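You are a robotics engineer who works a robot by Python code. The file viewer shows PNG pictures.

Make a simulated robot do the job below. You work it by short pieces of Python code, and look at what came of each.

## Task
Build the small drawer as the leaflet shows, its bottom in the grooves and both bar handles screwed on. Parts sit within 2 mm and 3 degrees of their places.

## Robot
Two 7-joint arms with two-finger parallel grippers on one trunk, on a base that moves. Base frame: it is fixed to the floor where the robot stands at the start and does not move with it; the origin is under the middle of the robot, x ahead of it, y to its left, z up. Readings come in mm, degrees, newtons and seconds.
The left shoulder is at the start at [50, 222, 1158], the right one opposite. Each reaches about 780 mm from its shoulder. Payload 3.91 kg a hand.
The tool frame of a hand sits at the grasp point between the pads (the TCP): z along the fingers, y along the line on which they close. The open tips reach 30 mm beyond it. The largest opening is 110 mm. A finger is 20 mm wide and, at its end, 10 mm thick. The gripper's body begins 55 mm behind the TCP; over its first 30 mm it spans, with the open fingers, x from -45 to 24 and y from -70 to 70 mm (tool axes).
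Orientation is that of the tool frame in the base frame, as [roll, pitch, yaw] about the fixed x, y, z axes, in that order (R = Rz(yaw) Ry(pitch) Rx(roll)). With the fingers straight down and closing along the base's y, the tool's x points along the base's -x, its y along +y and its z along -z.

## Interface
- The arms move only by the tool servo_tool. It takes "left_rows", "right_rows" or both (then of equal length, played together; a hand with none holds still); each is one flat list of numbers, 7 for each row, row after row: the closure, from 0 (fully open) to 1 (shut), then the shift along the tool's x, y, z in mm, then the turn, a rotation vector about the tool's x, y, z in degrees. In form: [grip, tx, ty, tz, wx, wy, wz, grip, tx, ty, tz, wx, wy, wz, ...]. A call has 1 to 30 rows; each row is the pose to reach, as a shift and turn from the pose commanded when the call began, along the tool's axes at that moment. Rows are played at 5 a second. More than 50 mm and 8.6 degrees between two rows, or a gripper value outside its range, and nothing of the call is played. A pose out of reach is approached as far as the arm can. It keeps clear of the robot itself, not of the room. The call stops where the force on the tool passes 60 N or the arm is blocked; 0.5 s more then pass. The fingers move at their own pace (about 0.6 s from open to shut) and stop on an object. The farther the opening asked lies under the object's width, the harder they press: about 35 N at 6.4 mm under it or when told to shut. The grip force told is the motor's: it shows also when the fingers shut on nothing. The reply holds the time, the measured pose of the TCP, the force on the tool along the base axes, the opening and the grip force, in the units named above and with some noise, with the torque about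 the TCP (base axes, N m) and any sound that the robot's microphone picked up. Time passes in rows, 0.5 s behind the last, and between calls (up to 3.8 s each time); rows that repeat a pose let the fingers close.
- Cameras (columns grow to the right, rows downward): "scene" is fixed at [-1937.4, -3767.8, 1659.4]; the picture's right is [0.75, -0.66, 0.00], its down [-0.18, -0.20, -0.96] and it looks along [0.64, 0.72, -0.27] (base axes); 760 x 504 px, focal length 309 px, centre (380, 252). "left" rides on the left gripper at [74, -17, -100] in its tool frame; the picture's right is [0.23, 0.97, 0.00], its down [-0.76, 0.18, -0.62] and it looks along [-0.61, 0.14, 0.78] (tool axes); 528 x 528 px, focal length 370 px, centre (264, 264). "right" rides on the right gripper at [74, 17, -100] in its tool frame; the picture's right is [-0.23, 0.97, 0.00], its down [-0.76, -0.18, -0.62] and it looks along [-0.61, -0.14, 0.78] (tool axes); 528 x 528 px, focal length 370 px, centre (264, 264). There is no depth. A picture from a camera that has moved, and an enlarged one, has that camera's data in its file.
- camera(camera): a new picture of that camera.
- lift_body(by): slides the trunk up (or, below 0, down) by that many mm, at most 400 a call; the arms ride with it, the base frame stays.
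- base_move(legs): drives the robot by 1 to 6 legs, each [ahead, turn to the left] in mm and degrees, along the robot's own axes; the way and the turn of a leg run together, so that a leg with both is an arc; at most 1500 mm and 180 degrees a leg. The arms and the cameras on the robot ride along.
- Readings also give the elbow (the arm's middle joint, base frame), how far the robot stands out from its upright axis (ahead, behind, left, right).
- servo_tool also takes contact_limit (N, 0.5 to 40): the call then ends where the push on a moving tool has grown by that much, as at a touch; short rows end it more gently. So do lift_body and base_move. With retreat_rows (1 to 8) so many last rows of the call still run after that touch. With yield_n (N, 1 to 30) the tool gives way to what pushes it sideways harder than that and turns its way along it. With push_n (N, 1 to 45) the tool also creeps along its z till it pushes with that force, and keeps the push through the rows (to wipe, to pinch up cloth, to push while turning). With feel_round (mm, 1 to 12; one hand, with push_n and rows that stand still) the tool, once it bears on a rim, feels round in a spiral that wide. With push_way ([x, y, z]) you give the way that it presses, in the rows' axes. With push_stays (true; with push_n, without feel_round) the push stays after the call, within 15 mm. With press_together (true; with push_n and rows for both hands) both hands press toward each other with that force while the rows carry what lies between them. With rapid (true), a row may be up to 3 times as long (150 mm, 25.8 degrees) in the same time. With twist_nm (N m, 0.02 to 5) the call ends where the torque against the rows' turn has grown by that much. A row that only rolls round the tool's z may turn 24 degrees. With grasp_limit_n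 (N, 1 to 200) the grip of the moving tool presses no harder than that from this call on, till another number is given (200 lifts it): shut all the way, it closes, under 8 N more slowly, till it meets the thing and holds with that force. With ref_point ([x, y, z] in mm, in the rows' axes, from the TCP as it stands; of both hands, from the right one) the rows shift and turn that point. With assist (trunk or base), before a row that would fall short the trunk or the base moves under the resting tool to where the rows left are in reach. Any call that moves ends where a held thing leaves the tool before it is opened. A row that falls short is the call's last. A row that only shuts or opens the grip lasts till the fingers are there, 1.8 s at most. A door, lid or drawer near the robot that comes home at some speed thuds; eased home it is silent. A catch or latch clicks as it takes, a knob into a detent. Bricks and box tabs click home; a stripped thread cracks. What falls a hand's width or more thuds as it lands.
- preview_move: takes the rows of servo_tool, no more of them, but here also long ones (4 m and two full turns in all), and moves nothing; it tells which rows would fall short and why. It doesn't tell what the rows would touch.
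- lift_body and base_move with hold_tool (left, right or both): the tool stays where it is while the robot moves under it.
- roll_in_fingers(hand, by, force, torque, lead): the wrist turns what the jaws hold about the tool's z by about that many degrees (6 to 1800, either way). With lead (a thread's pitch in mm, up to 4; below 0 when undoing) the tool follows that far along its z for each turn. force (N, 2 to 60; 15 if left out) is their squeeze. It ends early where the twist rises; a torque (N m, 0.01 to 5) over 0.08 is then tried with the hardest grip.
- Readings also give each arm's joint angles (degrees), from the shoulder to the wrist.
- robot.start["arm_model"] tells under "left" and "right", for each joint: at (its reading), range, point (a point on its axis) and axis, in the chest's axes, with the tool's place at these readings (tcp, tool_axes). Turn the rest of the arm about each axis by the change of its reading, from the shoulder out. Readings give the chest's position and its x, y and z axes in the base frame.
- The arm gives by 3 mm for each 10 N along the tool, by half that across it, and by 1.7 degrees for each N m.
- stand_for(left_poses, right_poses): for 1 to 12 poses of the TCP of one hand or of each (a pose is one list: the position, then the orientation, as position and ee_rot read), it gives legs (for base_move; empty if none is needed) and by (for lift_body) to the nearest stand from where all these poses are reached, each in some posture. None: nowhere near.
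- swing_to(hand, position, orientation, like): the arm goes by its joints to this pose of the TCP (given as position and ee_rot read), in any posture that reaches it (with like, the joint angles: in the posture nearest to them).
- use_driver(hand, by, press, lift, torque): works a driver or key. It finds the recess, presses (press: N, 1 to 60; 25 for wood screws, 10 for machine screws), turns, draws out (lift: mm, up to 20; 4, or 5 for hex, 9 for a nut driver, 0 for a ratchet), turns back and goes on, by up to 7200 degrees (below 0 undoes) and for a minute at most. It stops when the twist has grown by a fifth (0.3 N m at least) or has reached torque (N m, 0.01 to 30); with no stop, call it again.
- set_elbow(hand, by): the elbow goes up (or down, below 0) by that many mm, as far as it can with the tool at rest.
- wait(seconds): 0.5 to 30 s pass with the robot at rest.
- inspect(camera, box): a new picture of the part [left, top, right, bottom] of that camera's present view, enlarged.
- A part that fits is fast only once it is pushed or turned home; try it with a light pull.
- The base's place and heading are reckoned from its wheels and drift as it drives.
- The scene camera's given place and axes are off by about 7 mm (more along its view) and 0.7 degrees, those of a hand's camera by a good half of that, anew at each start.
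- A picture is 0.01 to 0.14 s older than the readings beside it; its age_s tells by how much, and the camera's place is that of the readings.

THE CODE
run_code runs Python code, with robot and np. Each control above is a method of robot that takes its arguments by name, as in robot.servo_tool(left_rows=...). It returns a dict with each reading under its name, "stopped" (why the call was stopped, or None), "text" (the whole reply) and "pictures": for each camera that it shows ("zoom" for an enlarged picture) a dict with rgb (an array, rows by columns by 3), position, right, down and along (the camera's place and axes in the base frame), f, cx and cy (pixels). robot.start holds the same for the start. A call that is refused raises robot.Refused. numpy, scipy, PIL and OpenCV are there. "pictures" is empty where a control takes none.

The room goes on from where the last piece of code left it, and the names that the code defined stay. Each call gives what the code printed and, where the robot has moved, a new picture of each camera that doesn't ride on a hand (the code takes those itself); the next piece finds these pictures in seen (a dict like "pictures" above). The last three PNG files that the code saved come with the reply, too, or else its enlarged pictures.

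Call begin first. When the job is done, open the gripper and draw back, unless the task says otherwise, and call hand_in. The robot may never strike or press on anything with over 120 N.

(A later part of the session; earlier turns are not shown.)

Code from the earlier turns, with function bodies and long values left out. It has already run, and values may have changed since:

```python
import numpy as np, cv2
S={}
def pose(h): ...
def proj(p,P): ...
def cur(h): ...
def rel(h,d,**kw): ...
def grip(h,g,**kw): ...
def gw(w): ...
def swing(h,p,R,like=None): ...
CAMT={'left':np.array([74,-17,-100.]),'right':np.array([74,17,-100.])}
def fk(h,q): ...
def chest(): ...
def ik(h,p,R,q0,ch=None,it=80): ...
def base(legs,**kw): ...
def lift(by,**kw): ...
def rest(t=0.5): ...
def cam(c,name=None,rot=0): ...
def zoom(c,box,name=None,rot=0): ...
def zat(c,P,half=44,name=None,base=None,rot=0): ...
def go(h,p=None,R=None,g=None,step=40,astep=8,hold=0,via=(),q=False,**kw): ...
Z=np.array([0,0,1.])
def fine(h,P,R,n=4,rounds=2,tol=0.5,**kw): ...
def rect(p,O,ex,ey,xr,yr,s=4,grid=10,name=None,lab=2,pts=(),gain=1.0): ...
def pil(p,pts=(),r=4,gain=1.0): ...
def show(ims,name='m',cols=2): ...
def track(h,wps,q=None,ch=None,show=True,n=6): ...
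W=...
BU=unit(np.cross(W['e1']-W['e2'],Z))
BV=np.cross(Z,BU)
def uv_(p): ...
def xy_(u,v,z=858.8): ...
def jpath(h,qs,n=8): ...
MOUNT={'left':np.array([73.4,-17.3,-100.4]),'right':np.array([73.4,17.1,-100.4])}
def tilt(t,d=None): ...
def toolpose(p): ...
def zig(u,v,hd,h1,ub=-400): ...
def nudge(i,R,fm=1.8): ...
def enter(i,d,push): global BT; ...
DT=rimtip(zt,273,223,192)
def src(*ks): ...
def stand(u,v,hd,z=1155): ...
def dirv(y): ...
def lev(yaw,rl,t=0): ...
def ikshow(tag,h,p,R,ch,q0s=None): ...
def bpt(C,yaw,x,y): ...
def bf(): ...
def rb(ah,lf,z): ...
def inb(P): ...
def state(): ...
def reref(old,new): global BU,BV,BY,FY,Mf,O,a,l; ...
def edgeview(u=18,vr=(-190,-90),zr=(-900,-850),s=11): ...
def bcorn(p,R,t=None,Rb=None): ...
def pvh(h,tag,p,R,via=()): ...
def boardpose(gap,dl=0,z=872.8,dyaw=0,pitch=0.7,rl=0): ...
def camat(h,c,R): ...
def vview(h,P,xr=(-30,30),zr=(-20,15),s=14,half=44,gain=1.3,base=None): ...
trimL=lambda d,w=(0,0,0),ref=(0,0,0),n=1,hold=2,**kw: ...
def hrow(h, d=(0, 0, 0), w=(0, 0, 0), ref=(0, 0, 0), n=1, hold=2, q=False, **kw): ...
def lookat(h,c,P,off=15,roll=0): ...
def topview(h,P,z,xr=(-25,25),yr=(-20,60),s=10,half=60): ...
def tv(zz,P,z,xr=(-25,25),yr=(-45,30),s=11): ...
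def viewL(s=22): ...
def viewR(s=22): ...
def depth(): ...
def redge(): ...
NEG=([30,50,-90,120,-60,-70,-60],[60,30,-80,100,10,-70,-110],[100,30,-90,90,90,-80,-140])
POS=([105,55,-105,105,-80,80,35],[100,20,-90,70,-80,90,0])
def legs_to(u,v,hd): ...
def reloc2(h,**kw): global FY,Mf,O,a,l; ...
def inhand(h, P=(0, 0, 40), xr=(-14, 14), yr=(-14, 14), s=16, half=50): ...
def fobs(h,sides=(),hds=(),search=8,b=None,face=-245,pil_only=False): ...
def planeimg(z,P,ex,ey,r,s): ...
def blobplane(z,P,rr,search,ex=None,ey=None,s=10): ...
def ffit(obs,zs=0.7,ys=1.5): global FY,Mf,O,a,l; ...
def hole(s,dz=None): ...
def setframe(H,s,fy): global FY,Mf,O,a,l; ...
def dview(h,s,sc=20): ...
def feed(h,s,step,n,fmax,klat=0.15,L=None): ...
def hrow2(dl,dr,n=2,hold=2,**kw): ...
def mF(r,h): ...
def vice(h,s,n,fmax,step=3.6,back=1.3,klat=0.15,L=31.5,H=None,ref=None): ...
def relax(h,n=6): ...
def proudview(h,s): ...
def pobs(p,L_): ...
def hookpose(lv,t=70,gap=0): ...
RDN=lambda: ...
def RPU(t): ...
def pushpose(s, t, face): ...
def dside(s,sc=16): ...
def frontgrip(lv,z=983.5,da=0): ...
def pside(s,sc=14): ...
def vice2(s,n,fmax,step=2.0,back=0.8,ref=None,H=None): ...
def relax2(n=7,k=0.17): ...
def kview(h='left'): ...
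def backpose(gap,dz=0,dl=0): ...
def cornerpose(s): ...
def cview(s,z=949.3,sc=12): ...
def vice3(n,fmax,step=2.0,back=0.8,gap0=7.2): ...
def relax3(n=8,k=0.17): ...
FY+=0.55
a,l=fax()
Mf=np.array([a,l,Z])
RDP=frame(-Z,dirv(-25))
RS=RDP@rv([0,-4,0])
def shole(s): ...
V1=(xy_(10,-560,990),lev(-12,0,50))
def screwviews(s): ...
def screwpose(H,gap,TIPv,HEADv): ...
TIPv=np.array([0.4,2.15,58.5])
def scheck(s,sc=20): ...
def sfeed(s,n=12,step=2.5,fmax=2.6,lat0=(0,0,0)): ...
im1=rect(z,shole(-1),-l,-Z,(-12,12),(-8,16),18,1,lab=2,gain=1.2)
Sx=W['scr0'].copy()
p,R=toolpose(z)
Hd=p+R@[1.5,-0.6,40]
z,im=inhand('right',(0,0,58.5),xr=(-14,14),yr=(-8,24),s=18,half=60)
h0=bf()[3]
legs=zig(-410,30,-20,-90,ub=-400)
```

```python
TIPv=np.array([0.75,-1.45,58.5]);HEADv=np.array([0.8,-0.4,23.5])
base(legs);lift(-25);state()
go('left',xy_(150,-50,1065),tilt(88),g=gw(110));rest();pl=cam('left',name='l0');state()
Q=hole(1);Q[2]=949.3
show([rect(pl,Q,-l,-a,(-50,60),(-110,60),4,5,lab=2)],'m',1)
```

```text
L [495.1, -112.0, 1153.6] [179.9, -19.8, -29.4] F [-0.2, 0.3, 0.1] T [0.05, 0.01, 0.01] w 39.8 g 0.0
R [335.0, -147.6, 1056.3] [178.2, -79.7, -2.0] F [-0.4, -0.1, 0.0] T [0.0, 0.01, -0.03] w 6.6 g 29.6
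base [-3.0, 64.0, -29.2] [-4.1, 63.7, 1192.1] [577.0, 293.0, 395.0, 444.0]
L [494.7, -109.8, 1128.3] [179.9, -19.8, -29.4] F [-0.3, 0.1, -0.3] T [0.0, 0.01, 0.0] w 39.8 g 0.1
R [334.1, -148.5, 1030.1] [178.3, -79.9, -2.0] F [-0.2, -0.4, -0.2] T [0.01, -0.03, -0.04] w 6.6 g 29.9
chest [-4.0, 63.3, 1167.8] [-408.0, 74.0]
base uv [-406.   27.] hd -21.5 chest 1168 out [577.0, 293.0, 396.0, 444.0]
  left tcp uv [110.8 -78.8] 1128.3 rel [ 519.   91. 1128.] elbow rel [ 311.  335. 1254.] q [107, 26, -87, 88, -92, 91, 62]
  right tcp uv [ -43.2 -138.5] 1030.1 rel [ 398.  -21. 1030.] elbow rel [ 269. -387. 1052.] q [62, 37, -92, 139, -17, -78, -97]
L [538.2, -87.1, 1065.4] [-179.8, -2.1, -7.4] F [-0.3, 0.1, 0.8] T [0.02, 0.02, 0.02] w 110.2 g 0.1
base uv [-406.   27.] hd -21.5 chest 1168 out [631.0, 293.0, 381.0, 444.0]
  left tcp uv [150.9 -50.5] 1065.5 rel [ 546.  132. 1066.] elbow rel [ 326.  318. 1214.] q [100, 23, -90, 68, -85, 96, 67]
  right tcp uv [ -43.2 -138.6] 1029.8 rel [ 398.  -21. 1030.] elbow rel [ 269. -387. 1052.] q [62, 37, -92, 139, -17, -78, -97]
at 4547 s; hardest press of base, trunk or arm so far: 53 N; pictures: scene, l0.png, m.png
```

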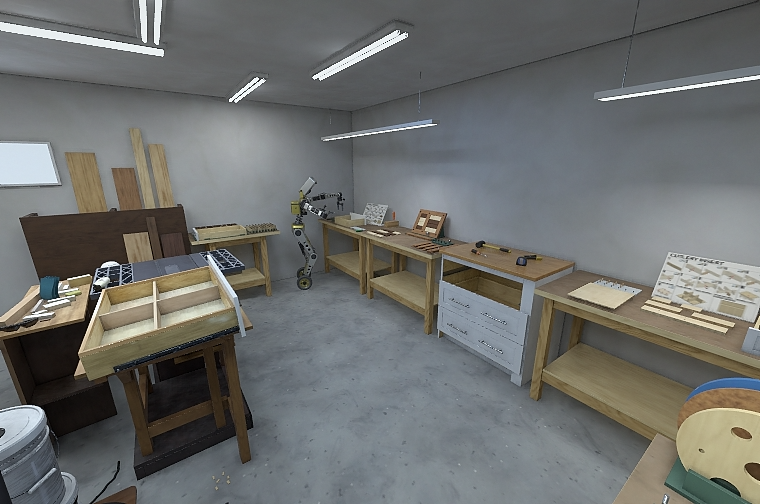

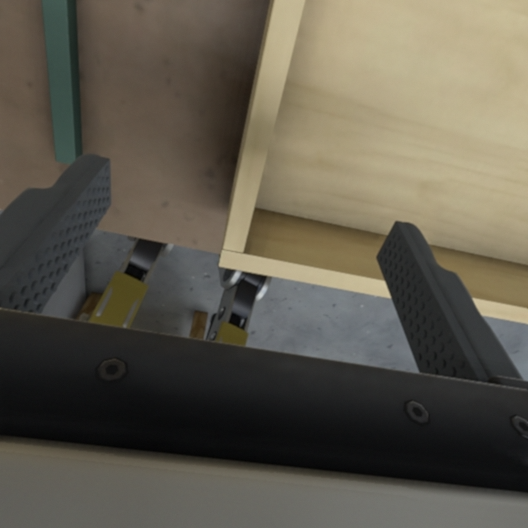

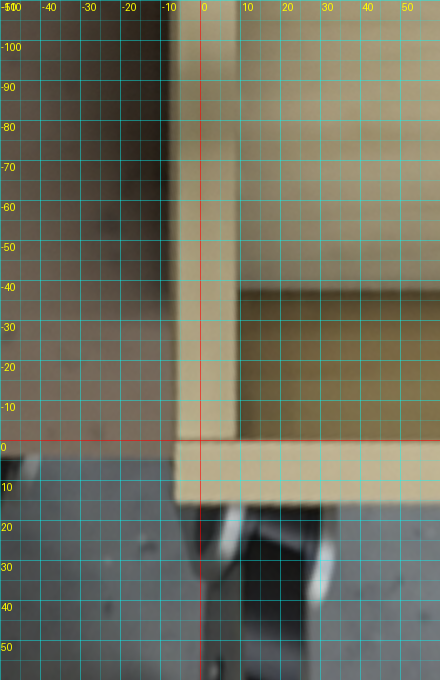

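```python
setframe(hole(1)-l*1.7-a*0.3,1,FY-0.1)
T=screwpose(shole(1),20,TIPv,HEADv);V=(T[0]+Z*60-a*3,tilt(5));track('right',[V,T]);pvh('right','x',*T,via=[V])
go('right',*T,via=[V],step=20);e,im0=scheck(1,16)
hrow('right',a*(-e[0]-9)-l*e[1]-Z*e[2],n=3);e,im1=scheck(1,16)
hrow('right',a*(-e[0]-3)-l*e[1]-Z*e[2],n=3);e,im2=scheck(1,16);show([im0,im1,im2],'m',3)
```

```text
[363. -63. 987.] m12 [ 54.  15. -99. 123. -34. -88. -95.] [ 109. -320.  993.]
    [366. -64. 927.] m27 [  48.   14. -105.  111.  -47.  -85.  -84.] [  95. -307.  969.]
x : every row is in reach
R [366.2, -62.7, 928.2] [110.4, -89.8, 60.2] F [-0.3, 0.2, 0.6] T [0.02, 0.01, 0.0] w 6.6 g 29.8
tip-hole [-19.52   1.54   1.07] True
R [377.8, -66.0, 926.6] [137.0, -89.7, 33.7] F [0.4, 0.2, 0.0] T [0.0, -0.01, -0.02] w 6.6 g 30.5
tip-hole [-8.59  0.21 -0.04] True
R [383.0, -67.3, 927.2] [133.5, -89.6, 37.0] F [0.2, 0.0, 0.9] T [-0.01, 0.02, 0.0] w 6.6 g 29.9
tip-hole [-2.62 -0.29 -0.79] True
at 4553 s; hardest press of base, trunk or arm so far: 53 N; pictures: scene, m.png
```

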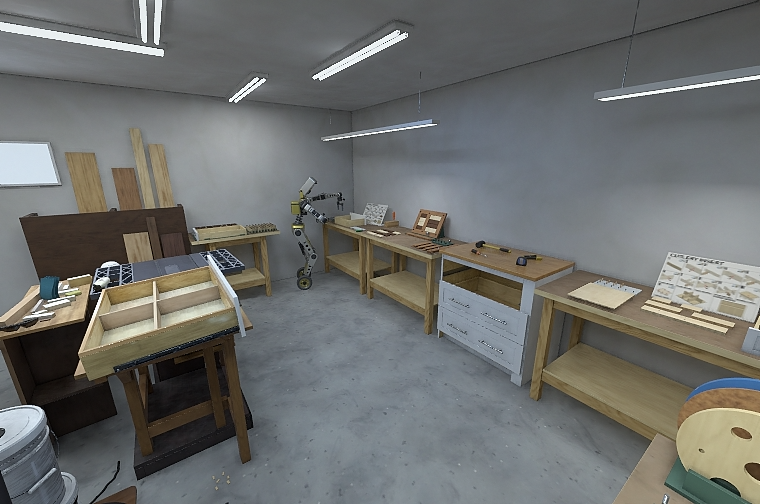

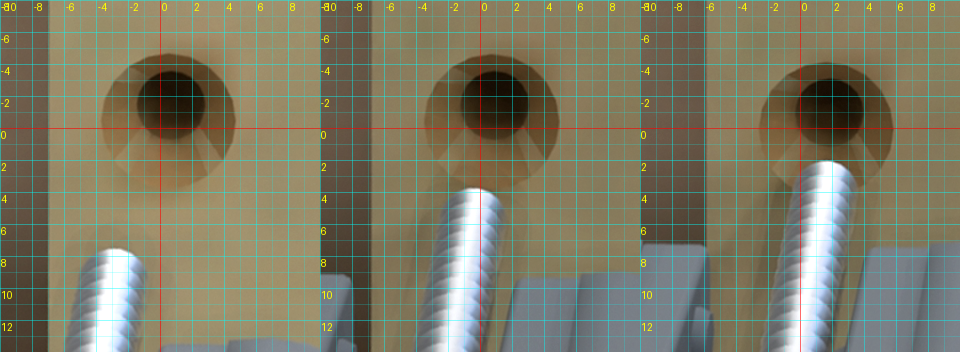

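```python
sfeed(1,lat0=l*0.4+Z*0.7)
p,R=pose('right');dp=a@(p+R@TIPv-shole(1))
rest();im0=pil(zat('right',shole(1)-Z*3-a*6,44))
if dp>15.5:
    hrow('right',-a*0.5,n=1);grip('right',gw(22));hrow('right',-a*30,n=3);rest()
    z=zat('right',shole(1)-a*10,40);show([im0,rect(z,shole(1),-l,-Z,(-12,12),(-8,16),22,1,lab=2,gain=1.2)],'m');print(Mf@(z['position']-shole(1)))
else: show([im0],'m')
```

```text
0 tip [-0.1 -1.1 -0.3] F [ 0.3 -0.1 -0.2]
  1 tip [ 1.5 -1.5  1.8] F [ 0.4 -0.1  0. ]
  2 tip [ 4.4 -2.   0.6] F [ 0.1  0.1 -0.3]
  3 tip [ 6.9 -0.4  0.4] F [-0.2  0.5 -0.3]
  4 tip [ 9.3 -1.5  1.5] F [0.1 0.5 0.1]
  5 tip [13.   0.6 -1.1] F [ 0.  -0.   0.1]
  6 tip [14.9 -1.2  0.1] F [ 0.2 -0.3 -0.1]
  7 tip [15.8 -0.9 -0.7] F [-0.  -0.3 -0.2]
  8 tip [18.4 -0.1 -0.1] F [ 0.3 -0.4  0.1]
  9 tip [19.3 -0.7 -0.3] F [-4.2 -0.7  0.3]
R [405.0, -69.3, 926.7] [-79.3, -89.9, -110.0] F [-3.7, 0.6, -0.1] T [-0.01, 0.02, -0.03] w 6.6 g 30.4
R [406.6, -69.5, 927.0] [-76.2, -89.8, -113.0] F [0.6, 0.4, 0.1] T [0.01, 0.01, -0.03] w 21.6 g 0.0
R [378.3, -65.3, 928.1] [-85.4, -89.8, -103.8] F [-0.5, 0.7, 0.2] T [-0.05, 0.01, 0.03] w 21.6 g 0.0
[-171.51  -15.35   73.89]
at 4566 s; hardest press of base, trunk or arm so far: 53 N; pictures: scene, m.png
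```

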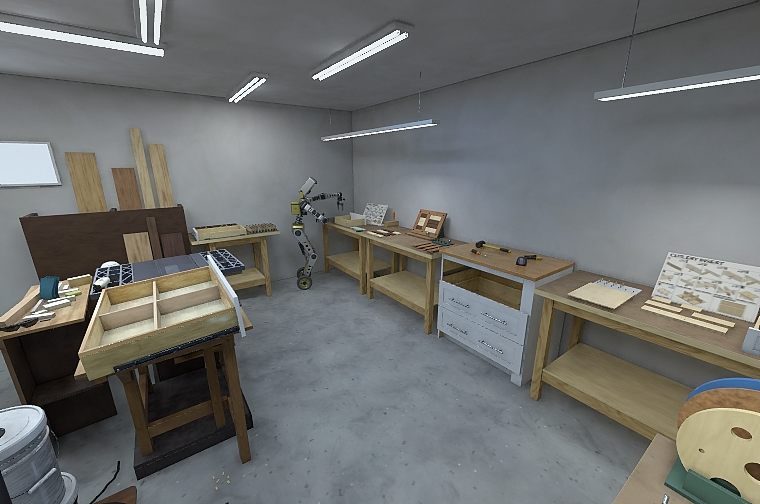

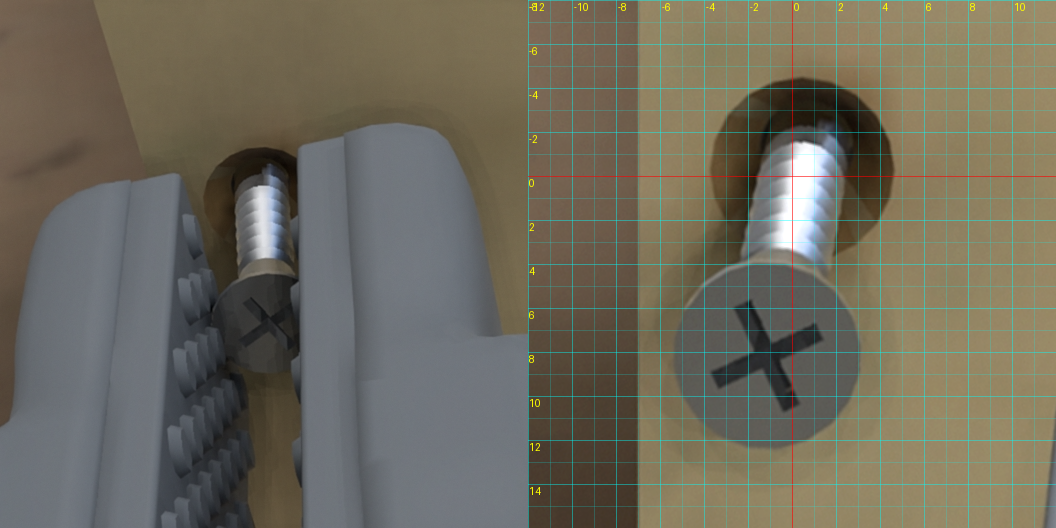

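```python
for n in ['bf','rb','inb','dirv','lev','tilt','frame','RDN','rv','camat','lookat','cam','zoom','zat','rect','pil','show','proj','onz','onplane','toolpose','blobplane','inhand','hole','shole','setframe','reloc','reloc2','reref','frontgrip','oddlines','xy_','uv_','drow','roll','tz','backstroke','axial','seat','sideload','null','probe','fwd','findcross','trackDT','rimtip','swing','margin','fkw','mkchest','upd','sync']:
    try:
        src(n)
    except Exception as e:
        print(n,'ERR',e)
state()
print(W.keys())
print(DT)
```

```text
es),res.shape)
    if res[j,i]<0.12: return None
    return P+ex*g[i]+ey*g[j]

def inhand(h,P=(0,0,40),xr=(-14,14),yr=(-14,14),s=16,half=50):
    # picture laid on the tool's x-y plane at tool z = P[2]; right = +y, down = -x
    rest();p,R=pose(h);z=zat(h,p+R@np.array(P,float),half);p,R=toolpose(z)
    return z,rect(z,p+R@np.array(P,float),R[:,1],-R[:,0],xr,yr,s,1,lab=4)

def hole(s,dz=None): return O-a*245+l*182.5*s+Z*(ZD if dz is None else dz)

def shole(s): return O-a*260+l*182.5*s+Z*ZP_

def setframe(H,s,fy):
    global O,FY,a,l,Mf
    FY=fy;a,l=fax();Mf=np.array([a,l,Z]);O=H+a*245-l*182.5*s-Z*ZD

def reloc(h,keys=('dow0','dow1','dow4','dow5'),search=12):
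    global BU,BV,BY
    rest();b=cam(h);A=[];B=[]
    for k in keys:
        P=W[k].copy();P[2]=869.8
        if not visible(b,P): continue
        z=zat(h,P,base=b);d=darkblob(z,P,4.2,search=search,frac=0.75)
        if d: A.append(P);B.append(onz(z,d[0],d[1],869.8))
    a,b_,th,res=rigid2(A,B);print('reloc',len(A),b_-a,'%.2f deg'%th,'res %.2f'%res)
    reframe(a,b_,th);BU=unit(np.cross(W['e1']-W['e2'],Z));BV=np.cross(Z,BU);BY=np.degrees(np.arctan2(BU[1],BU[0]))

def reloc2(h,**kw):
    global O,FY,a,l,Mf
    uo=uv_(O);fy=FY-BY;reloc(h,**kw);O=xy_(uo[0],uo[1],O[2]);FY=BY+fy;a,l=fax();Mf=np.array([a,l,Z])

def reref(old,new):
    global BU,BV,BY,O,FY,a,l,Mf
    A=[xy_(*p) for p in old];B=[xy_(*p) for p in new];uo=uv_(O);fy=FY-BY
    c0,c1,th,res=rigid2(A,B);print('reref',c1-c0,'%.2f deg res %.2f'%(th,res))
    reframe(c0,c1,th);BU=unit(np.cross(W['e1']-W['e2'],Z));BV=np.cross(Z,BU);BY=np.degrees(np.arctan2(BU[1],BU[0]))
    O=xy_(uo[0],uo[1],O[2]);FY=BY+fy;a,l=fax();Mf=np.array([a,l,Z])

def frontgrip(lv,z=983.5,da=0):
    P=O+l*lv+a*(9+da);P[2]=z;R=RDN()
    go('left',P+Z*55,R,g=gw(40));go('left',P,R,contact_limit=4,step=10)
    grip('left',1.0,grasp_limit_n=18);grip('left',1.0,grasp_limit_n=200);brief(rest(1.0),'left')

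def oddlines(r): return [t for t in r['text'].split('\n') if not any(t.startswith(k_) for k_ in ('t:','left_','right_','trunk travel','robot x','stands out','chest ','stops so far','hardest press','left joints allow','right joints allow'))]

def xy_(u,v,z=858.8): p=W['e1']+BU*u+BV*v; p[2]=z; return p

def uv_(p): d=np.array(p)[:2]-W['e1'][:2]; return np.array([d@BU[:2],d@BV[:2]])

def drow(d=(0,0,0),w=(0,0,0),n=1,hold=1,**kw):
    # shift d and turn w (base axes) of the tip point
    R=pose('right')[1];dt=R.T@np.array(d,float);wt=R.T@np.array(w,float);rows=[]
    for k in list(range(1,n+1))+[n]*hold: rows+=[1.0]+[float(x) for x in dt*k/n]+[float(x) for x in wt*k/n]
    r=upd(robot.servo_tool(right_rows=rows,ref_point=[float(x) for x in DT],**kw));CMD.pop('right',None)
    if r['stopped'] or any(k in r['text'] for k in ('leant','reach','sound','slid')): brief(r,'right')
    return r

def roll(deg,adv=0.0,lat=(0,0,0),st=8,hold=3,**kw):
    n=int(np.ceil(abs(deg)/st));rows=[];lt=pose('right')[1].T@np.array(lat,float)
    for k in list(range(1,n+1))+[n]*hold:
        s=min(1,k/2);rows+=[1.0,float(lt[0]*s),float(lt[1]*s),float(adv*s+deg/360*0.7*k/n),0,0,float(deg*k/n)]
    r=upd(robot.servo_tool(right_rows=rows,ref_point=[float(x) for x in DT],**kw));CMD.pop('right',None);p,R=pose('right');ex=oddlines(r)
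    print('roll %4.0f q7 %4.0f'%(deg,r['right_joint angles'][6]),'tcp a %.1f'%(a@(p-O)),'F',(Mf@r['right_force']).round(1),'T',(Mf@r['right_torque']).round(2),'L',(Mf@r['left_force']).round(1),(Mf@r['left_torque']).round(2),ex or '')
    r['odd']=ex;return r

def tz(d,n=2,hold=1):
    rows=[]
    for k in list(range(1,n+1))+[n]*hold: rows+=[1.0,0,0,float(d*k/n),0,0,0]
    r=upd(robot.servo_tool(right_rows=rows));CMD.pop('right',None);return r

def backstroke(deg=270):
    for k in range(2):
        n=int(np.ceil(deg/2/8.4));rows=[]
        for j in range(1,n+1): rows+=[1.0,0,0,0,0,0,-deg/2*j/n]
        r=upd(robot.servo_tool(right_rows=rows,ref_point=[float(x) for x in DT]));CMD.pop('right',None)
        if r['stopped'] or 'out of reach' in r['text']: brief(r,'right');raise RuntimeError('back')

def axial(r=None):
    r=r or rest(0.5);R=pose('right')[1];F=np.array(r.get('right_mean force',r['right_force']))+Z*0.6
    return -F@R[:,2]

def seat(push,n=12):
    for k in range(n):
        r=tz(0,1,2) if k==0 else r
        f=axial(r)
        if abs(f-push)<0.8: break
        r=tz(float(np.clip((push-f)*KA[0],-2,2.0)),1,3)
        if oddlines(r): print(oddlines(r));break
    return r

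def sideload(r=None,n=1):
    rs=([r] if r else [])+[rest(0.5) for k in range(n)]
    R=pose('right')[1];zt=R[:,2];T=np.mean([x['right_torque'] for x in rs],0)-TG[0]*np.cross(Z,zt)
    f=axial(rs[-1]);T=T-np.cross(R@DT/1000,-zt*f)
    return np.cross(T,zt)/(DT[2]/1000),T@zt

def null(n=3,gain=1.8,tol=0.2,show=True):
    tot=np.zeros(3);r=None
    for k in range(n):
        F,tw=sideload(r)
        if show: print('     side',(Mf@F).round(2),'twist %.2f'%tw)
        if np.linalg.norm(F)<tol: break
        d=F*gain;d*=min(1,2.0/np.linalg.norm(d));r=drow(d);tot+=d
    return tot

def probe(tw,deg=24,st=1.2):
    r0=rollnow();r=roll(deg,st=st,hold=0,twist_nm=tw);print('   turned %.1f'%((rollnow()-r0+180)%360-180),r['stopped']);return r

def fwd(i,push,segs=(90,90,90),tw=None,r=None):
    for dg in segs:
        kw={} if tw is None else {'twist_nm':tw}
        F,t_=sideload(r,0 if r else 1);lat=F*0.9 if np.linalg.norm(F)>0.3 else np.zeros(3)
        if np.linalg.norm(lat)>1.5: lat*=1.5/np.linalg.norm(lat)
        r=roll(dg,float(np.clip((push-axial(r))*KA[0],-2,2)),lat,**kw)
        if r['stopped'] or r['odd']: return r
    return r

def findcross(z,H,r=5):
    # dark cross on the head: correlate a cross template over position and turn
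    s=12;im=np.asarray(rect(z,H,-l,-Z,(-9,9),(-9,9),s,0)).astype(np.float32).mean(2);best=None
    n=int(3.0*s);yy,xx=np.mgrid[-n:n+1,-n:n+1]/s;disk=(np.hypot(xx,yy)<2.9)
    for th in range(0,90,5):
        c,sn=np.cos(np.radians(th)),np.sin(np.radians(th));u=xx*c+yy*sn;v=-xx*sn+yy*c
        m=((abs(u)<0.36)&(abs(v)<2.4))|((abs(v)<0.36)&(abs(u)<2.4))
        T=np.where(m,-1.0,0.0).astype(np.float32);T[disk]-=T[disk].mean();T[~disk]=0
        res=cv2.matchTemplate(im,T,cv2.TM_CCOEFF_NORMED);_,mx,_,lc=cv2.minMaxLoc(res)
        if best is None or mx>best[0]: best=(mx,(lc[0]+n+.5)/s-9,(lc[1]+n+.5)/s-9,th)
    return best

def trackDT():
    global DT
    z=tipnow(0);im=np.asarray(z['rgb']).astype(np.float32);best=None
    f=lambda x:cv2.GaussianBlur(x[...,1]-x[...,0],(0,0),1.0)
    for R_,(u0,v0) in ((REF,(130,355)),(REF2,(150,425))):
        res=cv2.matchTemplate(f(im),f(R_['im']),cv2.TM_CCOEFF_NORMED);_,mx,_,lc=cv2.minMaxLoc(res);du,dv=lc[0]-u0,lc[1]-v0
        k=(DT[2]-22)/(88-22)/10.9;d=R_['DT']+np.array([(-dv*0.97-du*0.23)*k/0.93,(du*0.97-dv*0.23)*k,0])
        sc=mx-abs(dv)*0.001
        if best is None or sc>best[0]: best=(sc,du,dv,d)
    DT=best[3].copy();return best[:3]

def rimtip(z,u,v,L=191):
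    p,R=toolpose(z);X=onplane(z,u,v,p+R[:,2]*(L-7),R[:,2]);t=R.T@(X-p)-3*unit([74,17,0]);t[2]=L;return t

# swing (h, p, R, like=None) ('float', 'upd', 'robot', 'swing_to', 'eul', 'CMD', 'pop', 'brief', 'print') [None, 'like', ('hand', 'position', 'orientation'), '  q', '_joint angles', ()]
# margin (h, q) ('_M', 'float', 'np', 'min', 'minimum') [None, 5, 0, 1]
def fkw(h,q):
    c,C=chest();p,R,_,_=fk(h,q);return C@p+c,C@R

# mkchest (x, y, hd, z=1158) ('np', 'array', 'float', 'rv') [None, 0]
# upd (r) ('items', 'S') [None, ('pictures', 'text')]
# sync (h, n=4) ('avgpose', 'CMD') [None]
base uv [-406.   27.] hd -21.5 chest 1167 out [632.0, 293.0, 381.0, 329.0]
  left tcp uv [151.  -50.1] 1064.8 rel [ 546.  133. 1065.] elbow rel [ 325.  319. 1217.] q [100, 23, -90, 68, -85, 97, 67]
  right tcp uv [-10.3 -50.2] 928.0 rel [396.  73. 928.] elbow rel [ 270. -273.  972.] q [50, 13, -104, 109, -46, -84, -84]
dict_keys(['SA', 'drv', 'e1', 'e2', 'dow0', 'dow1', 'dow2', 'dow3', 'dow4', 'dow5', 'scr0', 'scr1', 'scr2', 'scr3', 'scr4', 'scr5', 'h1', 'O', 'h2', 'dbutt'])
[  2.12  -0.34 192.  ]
at 4566 s; hardest press of base, trunk or arm so far: 53 N; pictures: none, as the robot has not moved
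```

```python
cl=cam('left');cr=cam('right')
from PIL import Image
Image.fromarray(np.hstack([cl['rgb'],cr['rgb']])).save('/tmp/both.png')
print(W['dbutt'],uv_(W['dbutt']),W['drv'],uv_(W['drv']))
print(robot.start['arm_model']['left'])
```

```text
[ 251.89 -769.58  873.  ] [ -42. -765.] [ 792.2  -812.19  928.5 ] [ 499.17 -735.28]
{'at': [114.99, 8.69, -81.49, 79.55, -67.17, 105.64, -104.09], 'range': [[-66.0, 170.0], [-23.0, 147.0], [-147.0, 147.0], [2.0, 144.0], [-164.0, 164.0], [-115.0, 115.0], [-172.0, 172.0]], 'point': [[50.0, 157.8, 0.0], [50.0, 222.2, 0.0], [130.0, 235.7, 37.3], [318.1, 247.6, 128.2], [357.0, 168.1, 160.6], [402.9, -14.8, 213.4], [403.0, -14.8, 158.4]], 'axis': [[0.0, -1.0, 0.0], [-0.4225, 0.0, 0.9064], [-0.896, -0.151, -0.4177], [0.4381, -0.1463, -0.8869], [-0.2342, 0.934, -0.2698], [0.9699, 0.2436, 0.0014], [-0.0015, -0.0001, 1.0]], 'slides': [False, False, False, False, False, False, False], 'tcp': [403.2, -14.8, 23.4], 'tool_axes': [[-1.0, -0.0002, -0.0015], [-0.0002, 1.0, 0.0001], [0.0015, 0.0001, -1.0]]}
at 4566 s; hardest press of base, trunk or arm so far: 53 N; pictures: both.png
```

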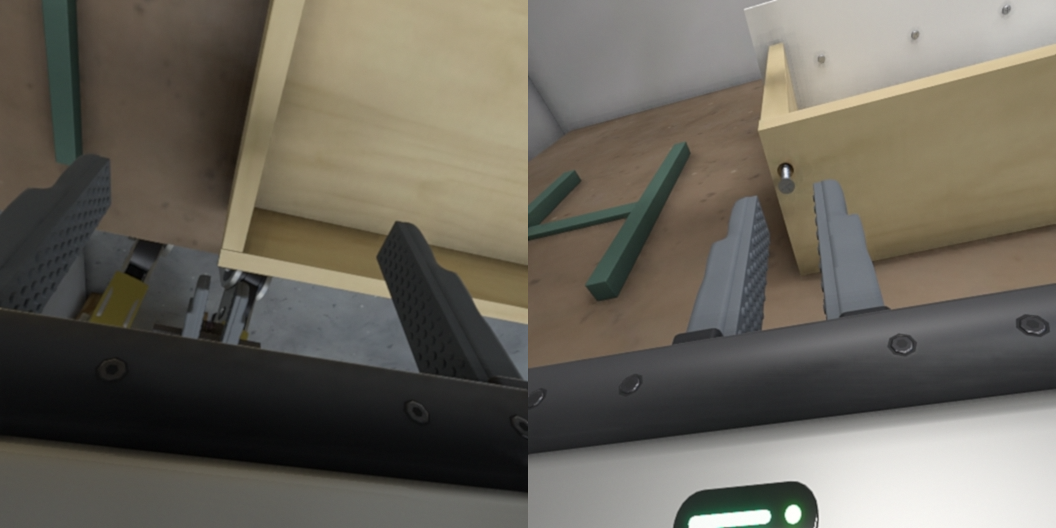

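```python
print(robot.start['stands out'],robot.start['robot x, y, heading'],uv_([0,0]))
q=S['left_joint angles'];o=fk('left',q);print([np.shape(x) for x in o]);print(np.round(o[2],0));print(np.round(o[3],2))
print(chest(),stand(-430,-245,25))
print(shole(1),uv_(shole(1)),uv_(shole(-1)))
print(NEG,POS)
print(CAMT, MOUNT)
import inspect as _i
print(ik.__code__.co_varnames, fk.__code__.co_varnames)
```

```text
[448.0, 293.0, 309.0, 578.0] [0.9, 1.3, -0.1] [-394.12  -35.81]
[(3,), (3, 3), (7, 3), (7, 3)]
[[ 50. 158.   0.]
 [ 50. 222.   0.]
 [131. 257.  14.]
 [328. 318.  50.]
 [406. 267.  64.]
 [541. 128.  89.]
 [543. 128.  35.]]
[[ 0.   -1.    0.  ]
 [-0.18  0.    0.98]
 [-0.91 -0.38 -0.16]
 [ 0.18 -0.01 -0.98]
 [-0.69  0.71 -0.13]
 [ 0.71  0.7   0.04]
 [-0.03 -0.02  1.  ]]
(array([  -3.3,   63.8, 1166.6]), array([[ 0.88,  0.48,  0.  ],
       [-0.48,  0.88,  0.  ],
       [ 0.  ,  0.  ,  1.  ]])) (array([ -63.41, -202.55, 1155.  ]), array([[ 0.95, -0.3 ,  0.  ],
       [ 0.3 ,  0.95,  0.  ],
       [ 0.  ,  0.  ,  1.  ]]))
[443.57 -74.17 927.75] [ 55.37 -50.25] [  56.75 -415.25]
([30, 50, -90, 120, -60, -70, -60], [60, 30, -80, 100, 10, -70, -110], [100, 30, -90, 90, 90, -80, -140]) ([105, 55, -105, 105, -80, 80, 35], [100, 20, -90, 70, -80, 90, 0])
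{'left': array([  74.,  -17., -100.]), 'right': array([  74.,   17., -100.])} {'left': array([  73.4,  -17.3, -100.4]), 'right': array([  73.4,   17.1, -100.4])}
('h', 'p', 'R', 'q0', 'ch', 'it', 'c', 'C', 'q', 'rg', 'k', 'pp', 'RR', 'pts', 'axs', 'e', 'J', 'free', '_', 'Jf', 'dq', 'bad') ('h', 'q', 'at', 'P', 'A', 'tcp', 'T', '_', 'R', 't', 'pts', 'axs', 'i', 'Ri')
at 4566 s; hardest press of base, trunk or arm so far: 53 N; pictures: none, as the robot has not moved
```

```python
def rectclear(u,v,hd,hx=295,hy=275):
    # distance of the table (u<-778, v>-98) from the base rectangle
    c,s=np.cos(np.radians(hd)),np.sin(np.radians(hd));best=1e9
    pts=[(-778,vv) for vv in np.arange(-98,500,20)]+[(uu,-98) for uu in np.arange(-1200,-778,20)]
    for pu,pv in pts:
        x=(pu-u)*c+(pv-v)*s;y=-(pu-u)*s+(pv-v)*c
        best=min(best,np.hypot(max(abs(x)-hx,0),max(abs(y)-hy,0)))
    return best
def best_ik(h,p,R,ch,seeds):
    out=[]
    for q0 in seeds:
        q,ok,el=ik(h,p,R,q0,ch,50)
        if ok:
            rg=np.array(robot.start['arm_model'][h]['range']);m=np.min(np.minimum(q-rg[:,0],rg[:,1]-q)[:6]);out.append((m,q,el))
    out.sort(key=lambda o:-o[0]);return out[0] if out else None
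SL=[[30,50,-90,120,-60,-70,-60],[40,30,-60,100,-30,-40,0],[20,20,-40,90,0,-30,0]]
SR=[[100,20,-90,70,-80,90,0],[80,30,-80,50,-60,50,0],[70,20,-60,50,0,50,0]]
def evalstand(s,u,v,hd,cz=1155,L=140):
    ch=stand(u,v,hd,cz);H=shole(s)
    o1=best_ik('left',H-a*(25+L),tilt(0),ch,SL);o2=best_ik('left',H-a*L,tilt(0),ch,SL)
    P=H+a*32;P[2]=940;bs=None
    for t in (60,45):
        o=best_ik('right',P,tilt(t),ch,SR)
        if o and (bs is None or o[0]>bs[0][0]): bs=(o,t)
    c,C=ch;wr=C.T@(H-a*(25+L+190)-c)
    print((u,v,hd,cz),'table %.0f'%rectclear(u,v,hd),'wrist',wr.round(0),'| L',(None if not o1 else ('m%.0f'%o1[0],o1[1].round(0).astype(int).tolist(),'el',(C.T@(o1[2]-c)).round(0),uv_(o1[2]).round(0))),None if not o2 else 'm%.0f'%o2[0],'| R',None if not bs else ('t%d m%.0f'%(bs[1],bs[0][0]),bs[0][1].round(0).astype(int).tolist(),uv_(bs[0][2]).round(0),round(bs[0][2][2])))
for st in [(-430,-245,25),(-450,-300,35),(-480,-330,40),(-500,-350,45),(-520,-380,50),(-450,-350,45),(-450,-380,55),(-500,-330,30),(-480,-300,40),(-470,-270,45)]:
    evalstand(1,*st)
```

```text
(-430, -245, 25, 1155) table 5 wrist [ 200.  120. -227.] | L ('m16', [37, 42, -94, 128, -58, -66, -85], 'el', array([ 190.,  406., -189.]), array([-430.,  203.])) m19 | R ('t60 m33', [95, 10, -107, 81, -113, 79, 101], array([  -9., -330.]), 1176)
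(-450, -300, 35, 1155) table 79 wrist [ 266.  117. -227.] | L ('m25', [31, 38, -76, 119, -52, -40, -89], 'el', array([ 179.,  392., -209.]), array([-528.,  124.])) m29 | R ('t60 m35', [94, 15, -107, 75, -112, 80, 100], array([ -10., -331.]), 1171)
(-480, -330, 40, 1155) table 94 wrist [ 317.   97. -227.] | L ('m35', [52, 34, -93, 109, -51, -42, -73], 'el', array([ 254.,  371., -159.]), array([-524.,  117.])) m40 | R ('t60 m37', [93, 16, -106, 67, -112, 78, 95], array([ -34., -332.]), 1165)
(-500, -350, 45, 1155) table 100 wrist [ 353.   69. -227.] | L ('m44', [55, 27, -93, 100, -52, -34, -69], 'el', array([ 275.,  338., -157.]), array([-545.,   84.])) m46 | R ('t60 m37', [93, 21, -106, 63, -112, 78, 93], array([ -45., -331.]), 1162)
(-520, -380, 50, 1155) table 104 wrist [ 393.   42. -227.] | L ('m42', [57, 19, -91, 88, -58, -25, -60], 'el', array([ 291.,  303., -157.]), array([-565.,   37.])) m38 | R ('t60 m39', [92, 22, -105, 56, -111, 76, 89], array([ -63., -329.]), 1158)
(-450, -350, 45, 1155) table 135 wrist [ 317.  105. -227.] | L ('m34', [51, 35, -92, 110, -54, -36, -71], 'el', array([ 248.,  377., -160.]), array([-541.,   92.])) m39 | R ('t60 m33', [94, 21, -107, 74, -112, 82, 102], array([   5., -332.]), 1169)
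(-450, -380, 55, 1155) table 155 wrist [ 355.   65. -227.] | L ('m45', [54, 26, -90, 99, -60, -24, -63], 'el', array([ 273.,  334., -164.]), array([-568.,   35.])) m44 | R ('t60 m31', [94, 31, -107, 79, -113, 84, 106], array([  26., -330.]), 1169)
(-500, -330, 30, 1155) table 65 wrist [ 313.  141. -227.] | L ('m31', [37, 41, -75, 113, -51, -39, -82], 'el', array([ 196.,  402., -188.]), array([-531.,  116.])) m36 | R ('t45 m21', [89, -2, -109, 52, -126, 74, 96], array([-102., -325.]), 1145)
(-480, -300, 40, 1155) table 71 wrist [ 298.   74. -227.] | L ('m34', [51, 30, -94, 110, -49, -46, -77], 'el', array([ 258.,  354., -168.]), array([-510.,  137.])) m39 | R ('t60 m36', [94, 23, -106, 76, -113, 79, 98], array([ -20., -332.]), 1169)
(-470, -270, 45, 1155) table 64 wrist [ 275.   34. -227.] | L ('m35', [50, 23, -96, 109, -48, -47, -81], 'el', array([ 265.,  319., -183.]), array([-508.,  143.])) m40 | R ('t60 m33', [95, 37, -107, 91, -116, 82, 104], array([  14., -331.]), 1171)
at 4566 s; hardest press of base, trunk or arm so far: 53 N; pictures: none, as the robot has not moved
```

```python
p,R=cur('right')
pvh('right','up',p+Z*130-a*5,R)
go('right',p+Z*130-a*5,R)
state()
z=zoom('scene',[330,140,530,300],'sc')
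```

```text
up : every row is in reach
R [371.4, -63.2, 1057.4] [-114.4, -89.7, -75.0] F [0.4, 0.2, 0.3] T [0.03, 0.0, 0.0] w 21.6 g 0.1
base uv [-406.   27.] hd -21.5 chest 1167 out [632.0, 293.0, 381.0, 323.0]
  left tcp uv [151.3 -50.7] 1065.8 rel [ 547.  132. 1066.] elbow rel [ 325.  319. 1217.] q [100, 23, -90, 68, -85, 97, 67]
  right tcp uv [-17.6 -49. ] 1057.4 rel [ 389.   72. 1057.] elbow rel [ 300. -262. 1013.] q [59, 12, -92, 126, -30, -92, -101]
at 4567 s; hardest press of base, trunk or arm so far: 53 N; pictures: scene, sc.png
```

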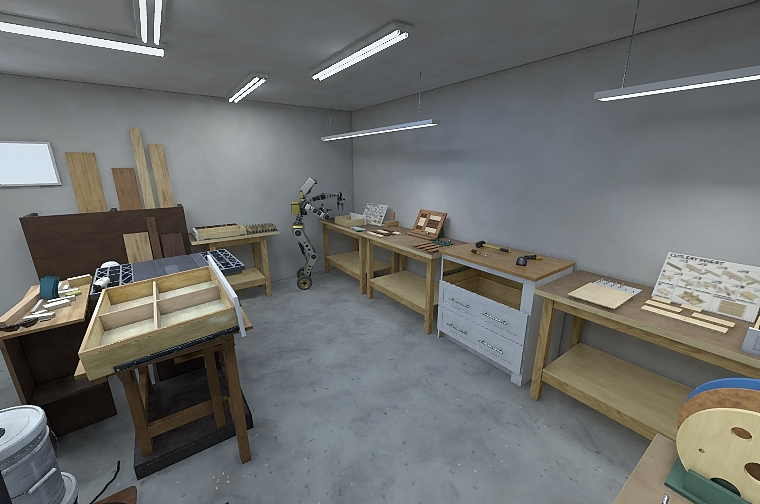

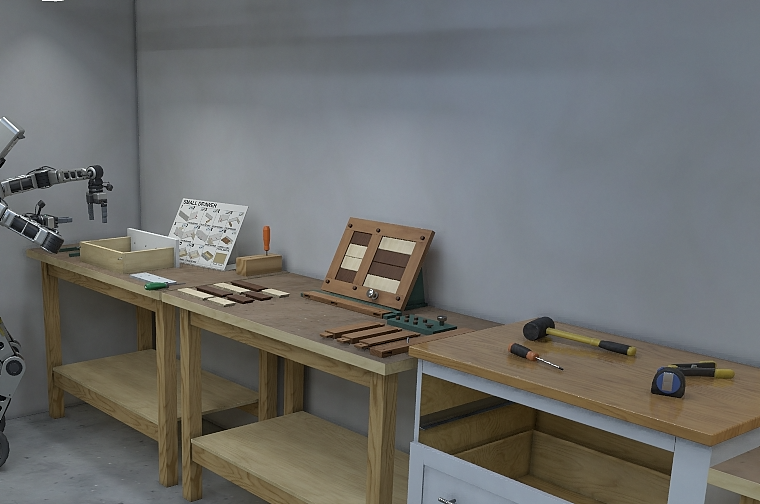

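```python
lg=zig(-455,-735,0,-90,ub=-400);print(lg)
x0,y0,h0=S['robot x, y, heading']
lg=legs_to(-455,-735,20);print(lg)
r=base(lg);state()
```

```text
turn points [-406.   27.] [-406. -735.]
[[0.0, -68.5], [762.2, 0.0], [0.0, 90.0], [-49.3, 0.0]]
[[0, -72.2], [763.8, 0], [0, 113.7]]
L [355.7, -444.0, 1064.4] [179.9, -2.2, 31.9] F [-1.2, 0.9, -0.1] T [-0.03, 0.0, 0.01] w 110.2 g 0.0
R [212.6, -530.5, 1056.9] [-81.3, -89.6, -68.8] F [-0.7, 0.5, -0.6] T [0.0, 0.0, 0.01] w 21.6 g 0.1
base [-158.0, -675.4, 10.5] [-159.4, -670.3, 1166.4] [632.0, 293.0, 382.0, 324.0]
base uv [-461. -726.] hd 18.2 chest 1166 out [632.0, 293.0, 382.0, 324.0]
  left tcp uv [  17.5 -428.5] 1064.4 rel [ 547.  134. 1064.] elbow rel [ 329.  323. 1212.] q [100, 23, -90, 68, -85, 97, 67]
  right tcp uv [-112.8 -533.3] 1056.9 rel [ 391.   75. 1057.] elbow rel [ 299. -258. 1012.] q [59, 12, -92, 126, -30, -92, -100]
at 4579 s; hardest press of base, trunk or arm so far: 53 N; pictures: scene
```

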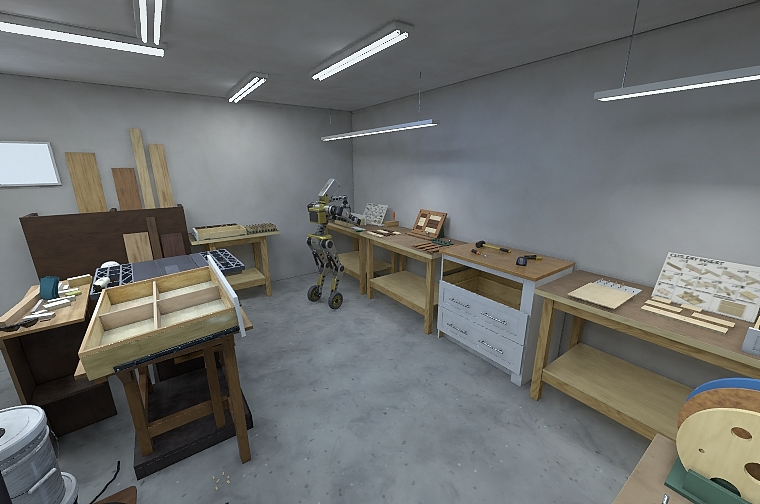

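```python
r=base([[0,32]]);state()
ch=chest()
o1=ikshow('pick','right',xy_(56,-765,873),tilt(90,BU),ch,q0s=POS+([90,20,-90,90,-90,90,60],))
o2=ikshow('above','right',xy_(20,-700,1060),tilt(90,BU),ch,q0s=POS+([90,20,-90,90,-90,90,60],))
# hand-over candidates: driver axis direction d, collar at C
for C,yaw in [((-150,-450,1060),0),((-120,-480,1060),-10),((-120,-450,1060),0),((-150,-500,1060),-20),((-100,-412,1080),0)]:
    Cc=xy_(*C);d=dirv(yaw)
    ikshow('R %s %d'%(C,yaw),'right',Cc,tilt(90,d),ch,q0s=POS[:1])
    ikshow('   L','left',Cc-d*50,tilt(0,d),ch,q0s=SL[:1])
```

```text
L [159.9, -208.0, 1064.6] [-179.9, -2.1, 63.5] F [0.0, -0.2, -0.7] T [0.01, 0.02, -0.02] w 110.2 g 0.0
R [84.9, -356.5, 1056.0] [-82.8, -89.7, -35.8] F [0.9, 0.3, -0.4] T [-0.01, 0.03, 0.02] w 21.6 g 0.1
base [-161.9, -671.4, 41.8] [-159.1, -670.4, 1166.4] [632.0, 293.0, 382.0, 325.0]
base uv [-465. -723.] hd 49.5 chest 1166 out [632.0, 293.0, 382.0, 325.0]
  left tcp uv [-208.  -220.7] 1064.6 rel [ 549.  131. 1065.] elbow rel [ 331.  319. 1214.] q [100, 23, -90, 68, -85, 97, 67]
  right tcp uv [-262.5 -377.8] 1056.0 rel [ 394.   70. 1056.] elbow rel [ 304. -263. 1013.] q [59, 12, -92, 126, -30, -92, -100]
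pick right 
     m27 [  99.   94. -119.  117. -100.   72.   75.] elbow uv [  -36. -1023.] 1156
     m27 [  78.   94. -100.  117. -100.   70.   75.] elbow uv [  -34. -1021.] 1163
     m27 [  87.   94. -108.  117. -100.   71.   75.] elbow uv [  -34. -1021.] 1160
above right 
     m14 [ 121.   83. -105.  122.  -79.  101.   89.] elbow uv [  -6. -981.] 1189
     m12 [111.  84. -95. 122. -79. 103.  89.] elbow uv [  -5. -980.] 1184
     m11 [100.  84. -83. 122. -80. 104.  89.] elbow uv [  -4. -978.] 1178
R (-150, -450, 1060) 0 right 
     m31 [ 113.   25. -102.  101.  -70.   84.  123.] elbow uv [ -11. -702.] 1271
   L left 
     m7 [ 61.  43. -89. 137. -25. -44. -94.] elbow uv [-609. -263.] 1056
R (-120, -480, 1060) -10 right 
     m30 [ 114.   33. -103.  106.  -70.   85.  129.] elbow uv [   5. -740.] 1269
   L left 
     m14 [ 66.  38. -91. 130. -24. -32. -90.] elbow uv [-582. -258.] 1068
R (-120, -450, 1060) 0 right 
     m30 [ 113.   28. -103.   99.  -71.   85.  117.] elbow uv [  -4. -714.] 1267
   L left 
     m12 [ 63.  37. -88. 132. -23. -44. -95.] elbow uv [-581. -264.] 1053
R (-150, -500, 1060) -20 right 
     m26 [ 116.   33. -103.  113.  -69.   84.  146.] elbow uv [   4. -743.] 1276
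   L left 
     m12 [ 68.  45. -92. 132. -31. -19. -82.] elbow uv [-612. -254.] 1081
R (-100, -412, 1080) 0 right 
     m27 [ 113.   22. -103.   85.  -69.   88.  110.] elbow uv [ -19. -689.] 1271
   L left 
     m18 [ 69.  39. -87. 126. -17. -37. -93.] elbow uv [-582. -255.] 1079
at 4581 s; hardest press of base, trunk or arm so far: 53 N; pictures: scene
```

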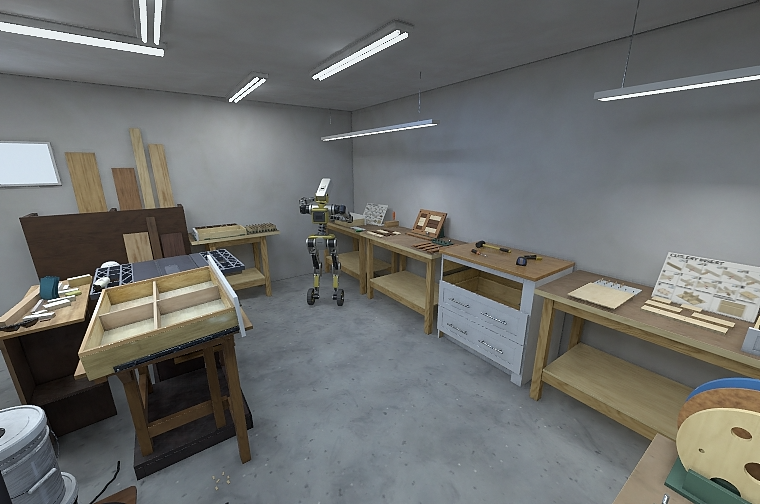

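```python
o=ikshow('t','right',xy_(30,-600,1040),tilt(90,BU),chest(),q0s=([110,40,-102,100,-75,84,90],))
qt=o[0][1]
for p,R in jpath('right',[qt],8): print(uv_(p).round(0),round(p[2]),(Mf@R[:,2]).round(2))
```

```text
t right 
     m24 [ 114.   64. -107.  109.  -79.   91.   93.] elbow uv [  26. -889.] 1222
[-273. -353.] 1092 [0.08 0.98 0.2 ]
[-285. -347.] 1106 [-0.23  0.94  0.24]
[-285. -354.] 1097 [-0.49  0.86  0.11]
[-261. -373.] 1070 [-0.63  0.76 -0.15]
[-208. -403.] 1038 [-0.6   0.65 -0.47]
[-131. -449.] 1018 [-0.44  0.49 -0.76]
[ -45. -514.] 1017 [-0.2   0.27 -0.94]
[  30. -600.] 1040 [ 0. -0. -1.]
at 4581 s; hardest press of base, trunk or arm so far: 53 N; pictures: none, as the robot has not moved
```

```python
p,R=cur('right');go('right',xy_(-220,-450,1080),R)
r=swing('right',xy_(30,-600,1050),tilt(90,BU),like=qt);state()
grip('right',gw(50),grasp_limit_n=200)
c=cam('right','r')
for k in ('dow0','dow1','dow4','dow5','scr0','scr5'): print(k,uv_(W[k]).round(0),proj(c,W[k]).round(0))
```

```text
R [117.1, -432.7, 1079.8] [-79.2, -89.8, -39.0] F [0.8, -0.2, -0.2] T [0.01, 0.02, 0.01] w 21.6 g 0.0
R [344.4, -616.3, 1050.2] [-180.0, -0.2, -7.6] F [-0.3, 0.2, 0.9] T [-0.01, -0.05, -0.03] w 21.6 g 0.1
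  q [115.3, 63.5, -107.3, 108.1, -77.9, 91.8, 92.7]
base uv [-465. -723.] hd 49.6 chest 1167 out [632.0, 293.0, 382.0, 547.0]
  left tcp uv [-208.4 -220.3] 1064.5 rel [ 549.  130. 1064.] elbow rel [ 330.  319. 1218.] q [100, 23, -90, 68, -85, 96, 67]
  right tcp uv [  29.3 -600.8] 1050.2 rel [ 414. -297. 1050.] elbow rel [ 191. -481. 1227.] q [115, 64, -107, 108, -78, 92, 93]
R [344.4, -616.3, 1050.2] [179.9, -0.2, -7.6] F [0.4, -1.0, -0.3] T [0.01, -0.05, 0.02] w 50.1 g 0.1
dow0 [ 105. -710.] [434. -78.]
dow1 [ 106. -670.] [357. -55.]
dow4 [ 106. -550.] [151.   6.]
dow5 [ 107. -510.] [89. 24.]
scr0 [  67. -710.] [435.   8.]
scr5 [  67. -511.] [123.  92.]
at 4588 s; hardest press of base, trunk or arm so far: 53 N; pictures: scene, r.png
```

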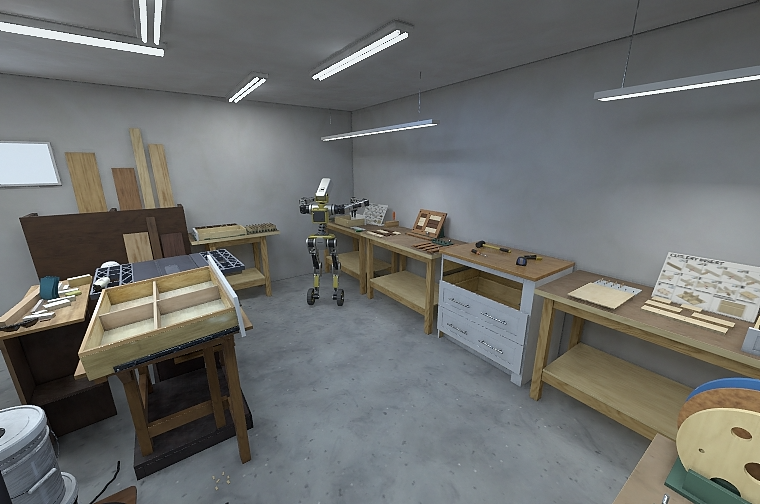

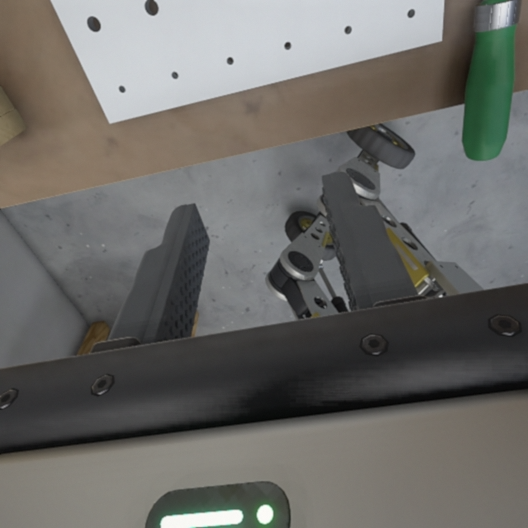

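```python
go('right',xy_(70,-640,1000),lev(-15,0,62))
reloc2('right',keys=('dow0','dow1','dow4','dow5'),search=14)
c=cam('right','r')
im=rect(c,xy_(0,0,869.8),-BV,-BU,(480,820),(-200,60),2,20,lab=2,pts=[W[k] for k in ('dow0','dow1','dow4','dow5')])
im.save('/tmp/rr.png');state()
```

```text
R [380.3, -659.4, 1000.3] [-179.9, -27.8, -22.8] F [0.3, -0.8, -0.6] T [0.0, 0.02, -0.01] w 50.1 g 0.1
reloc 2 [-0.26  3.75] -0.06 deg res 0.04
base uv [-464. -727.] hd 49.6 chest 1167 out [632.0, 293.0, 382.0, 555.0]
  left tcp uv [-208.2 -224.5] 1064.6 rel [ 549.  130. 1065.] elbow rel [ 331.  319. 1217.] q [100, 23, -90, 68, -85, 96, 67]
  right tcp uv [  71.  -642.3] 1000.4 rel [ 411. -353. 1000.] elbow rel [ 184. -490. 1212.] q [112, 66, -116, 121, -110, 94, 118]
at 4589 s; hardest press of base, trunk or arm so far: 53 N; pictures: scene, r.png, rr.png
```

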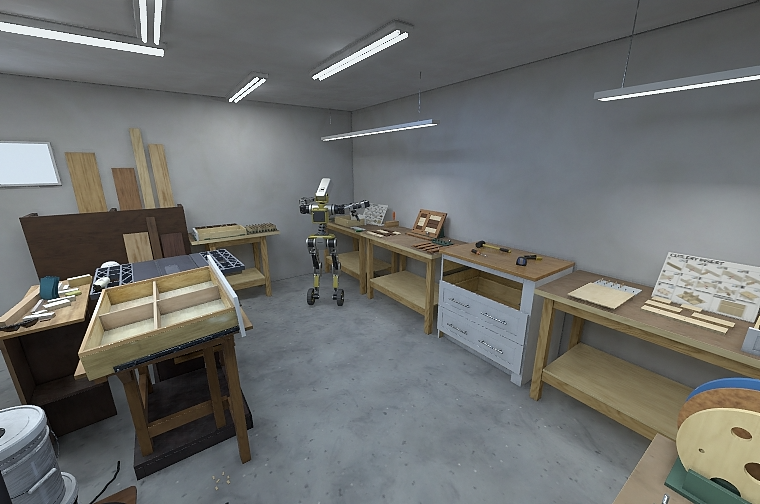

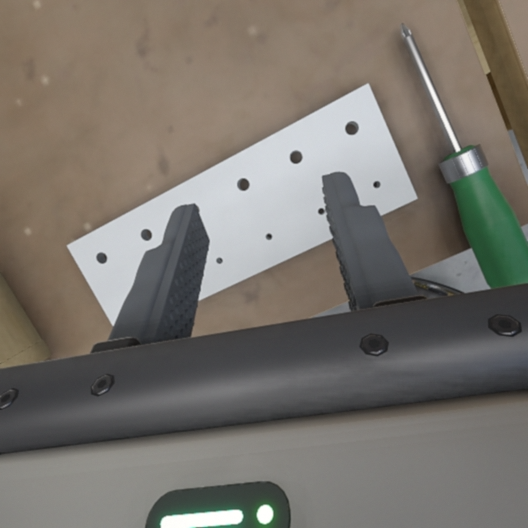

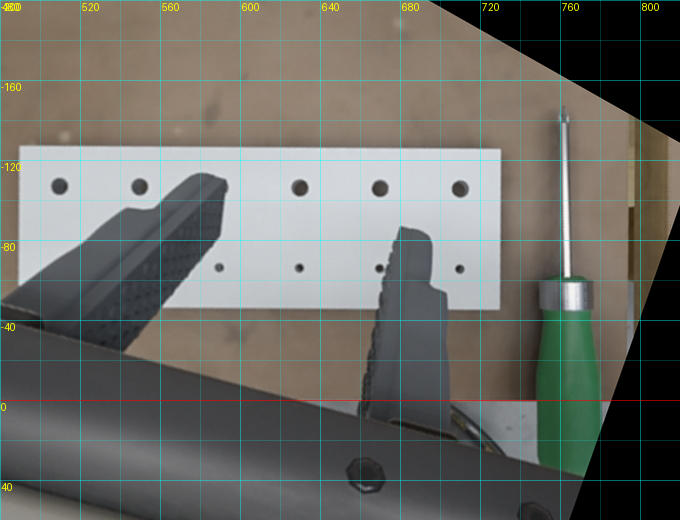

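```python
go('right',xy_(52,-763,960),tilt(90,BU),g=gw(36))
rest();c=cam('right','r')
im=rect(c,xy_(0,0,873),-BV,-BU,(720,810),(-160,20),4,10,lab=2);im.save('/tmp/rr.png');state()
```

```text
R [344.5, -776.0, 961.3] [-179.9, 0.3, -7.7] F [0.5, 0.1, 0.2] T [0.0, 0.0, 0.01] w 35.5 g 0.0
base uv [-464. -727.] hd 49.6 chest 1163 out [632.0, 293.0, 381.0, 580.0]
  left tcp uv [-208.1 -224.4] 1064.7 rel [ 549.  130. 1065.] elbow rel [ 328.  318. 1215.] q [101, 23, -90, 68, -84, 97, 67]
  right tcp uv [  51.8 -762.5] 961.4 rel [ 307. -416.  961.] elbow rel [  39. -518. 1148.] q [112, 97, -113, 122, -93, 91, 75]
at 4591 s; hardest press of base, trunk or arm so far: 53 N; pictures: scene, r.png, rr.png
```

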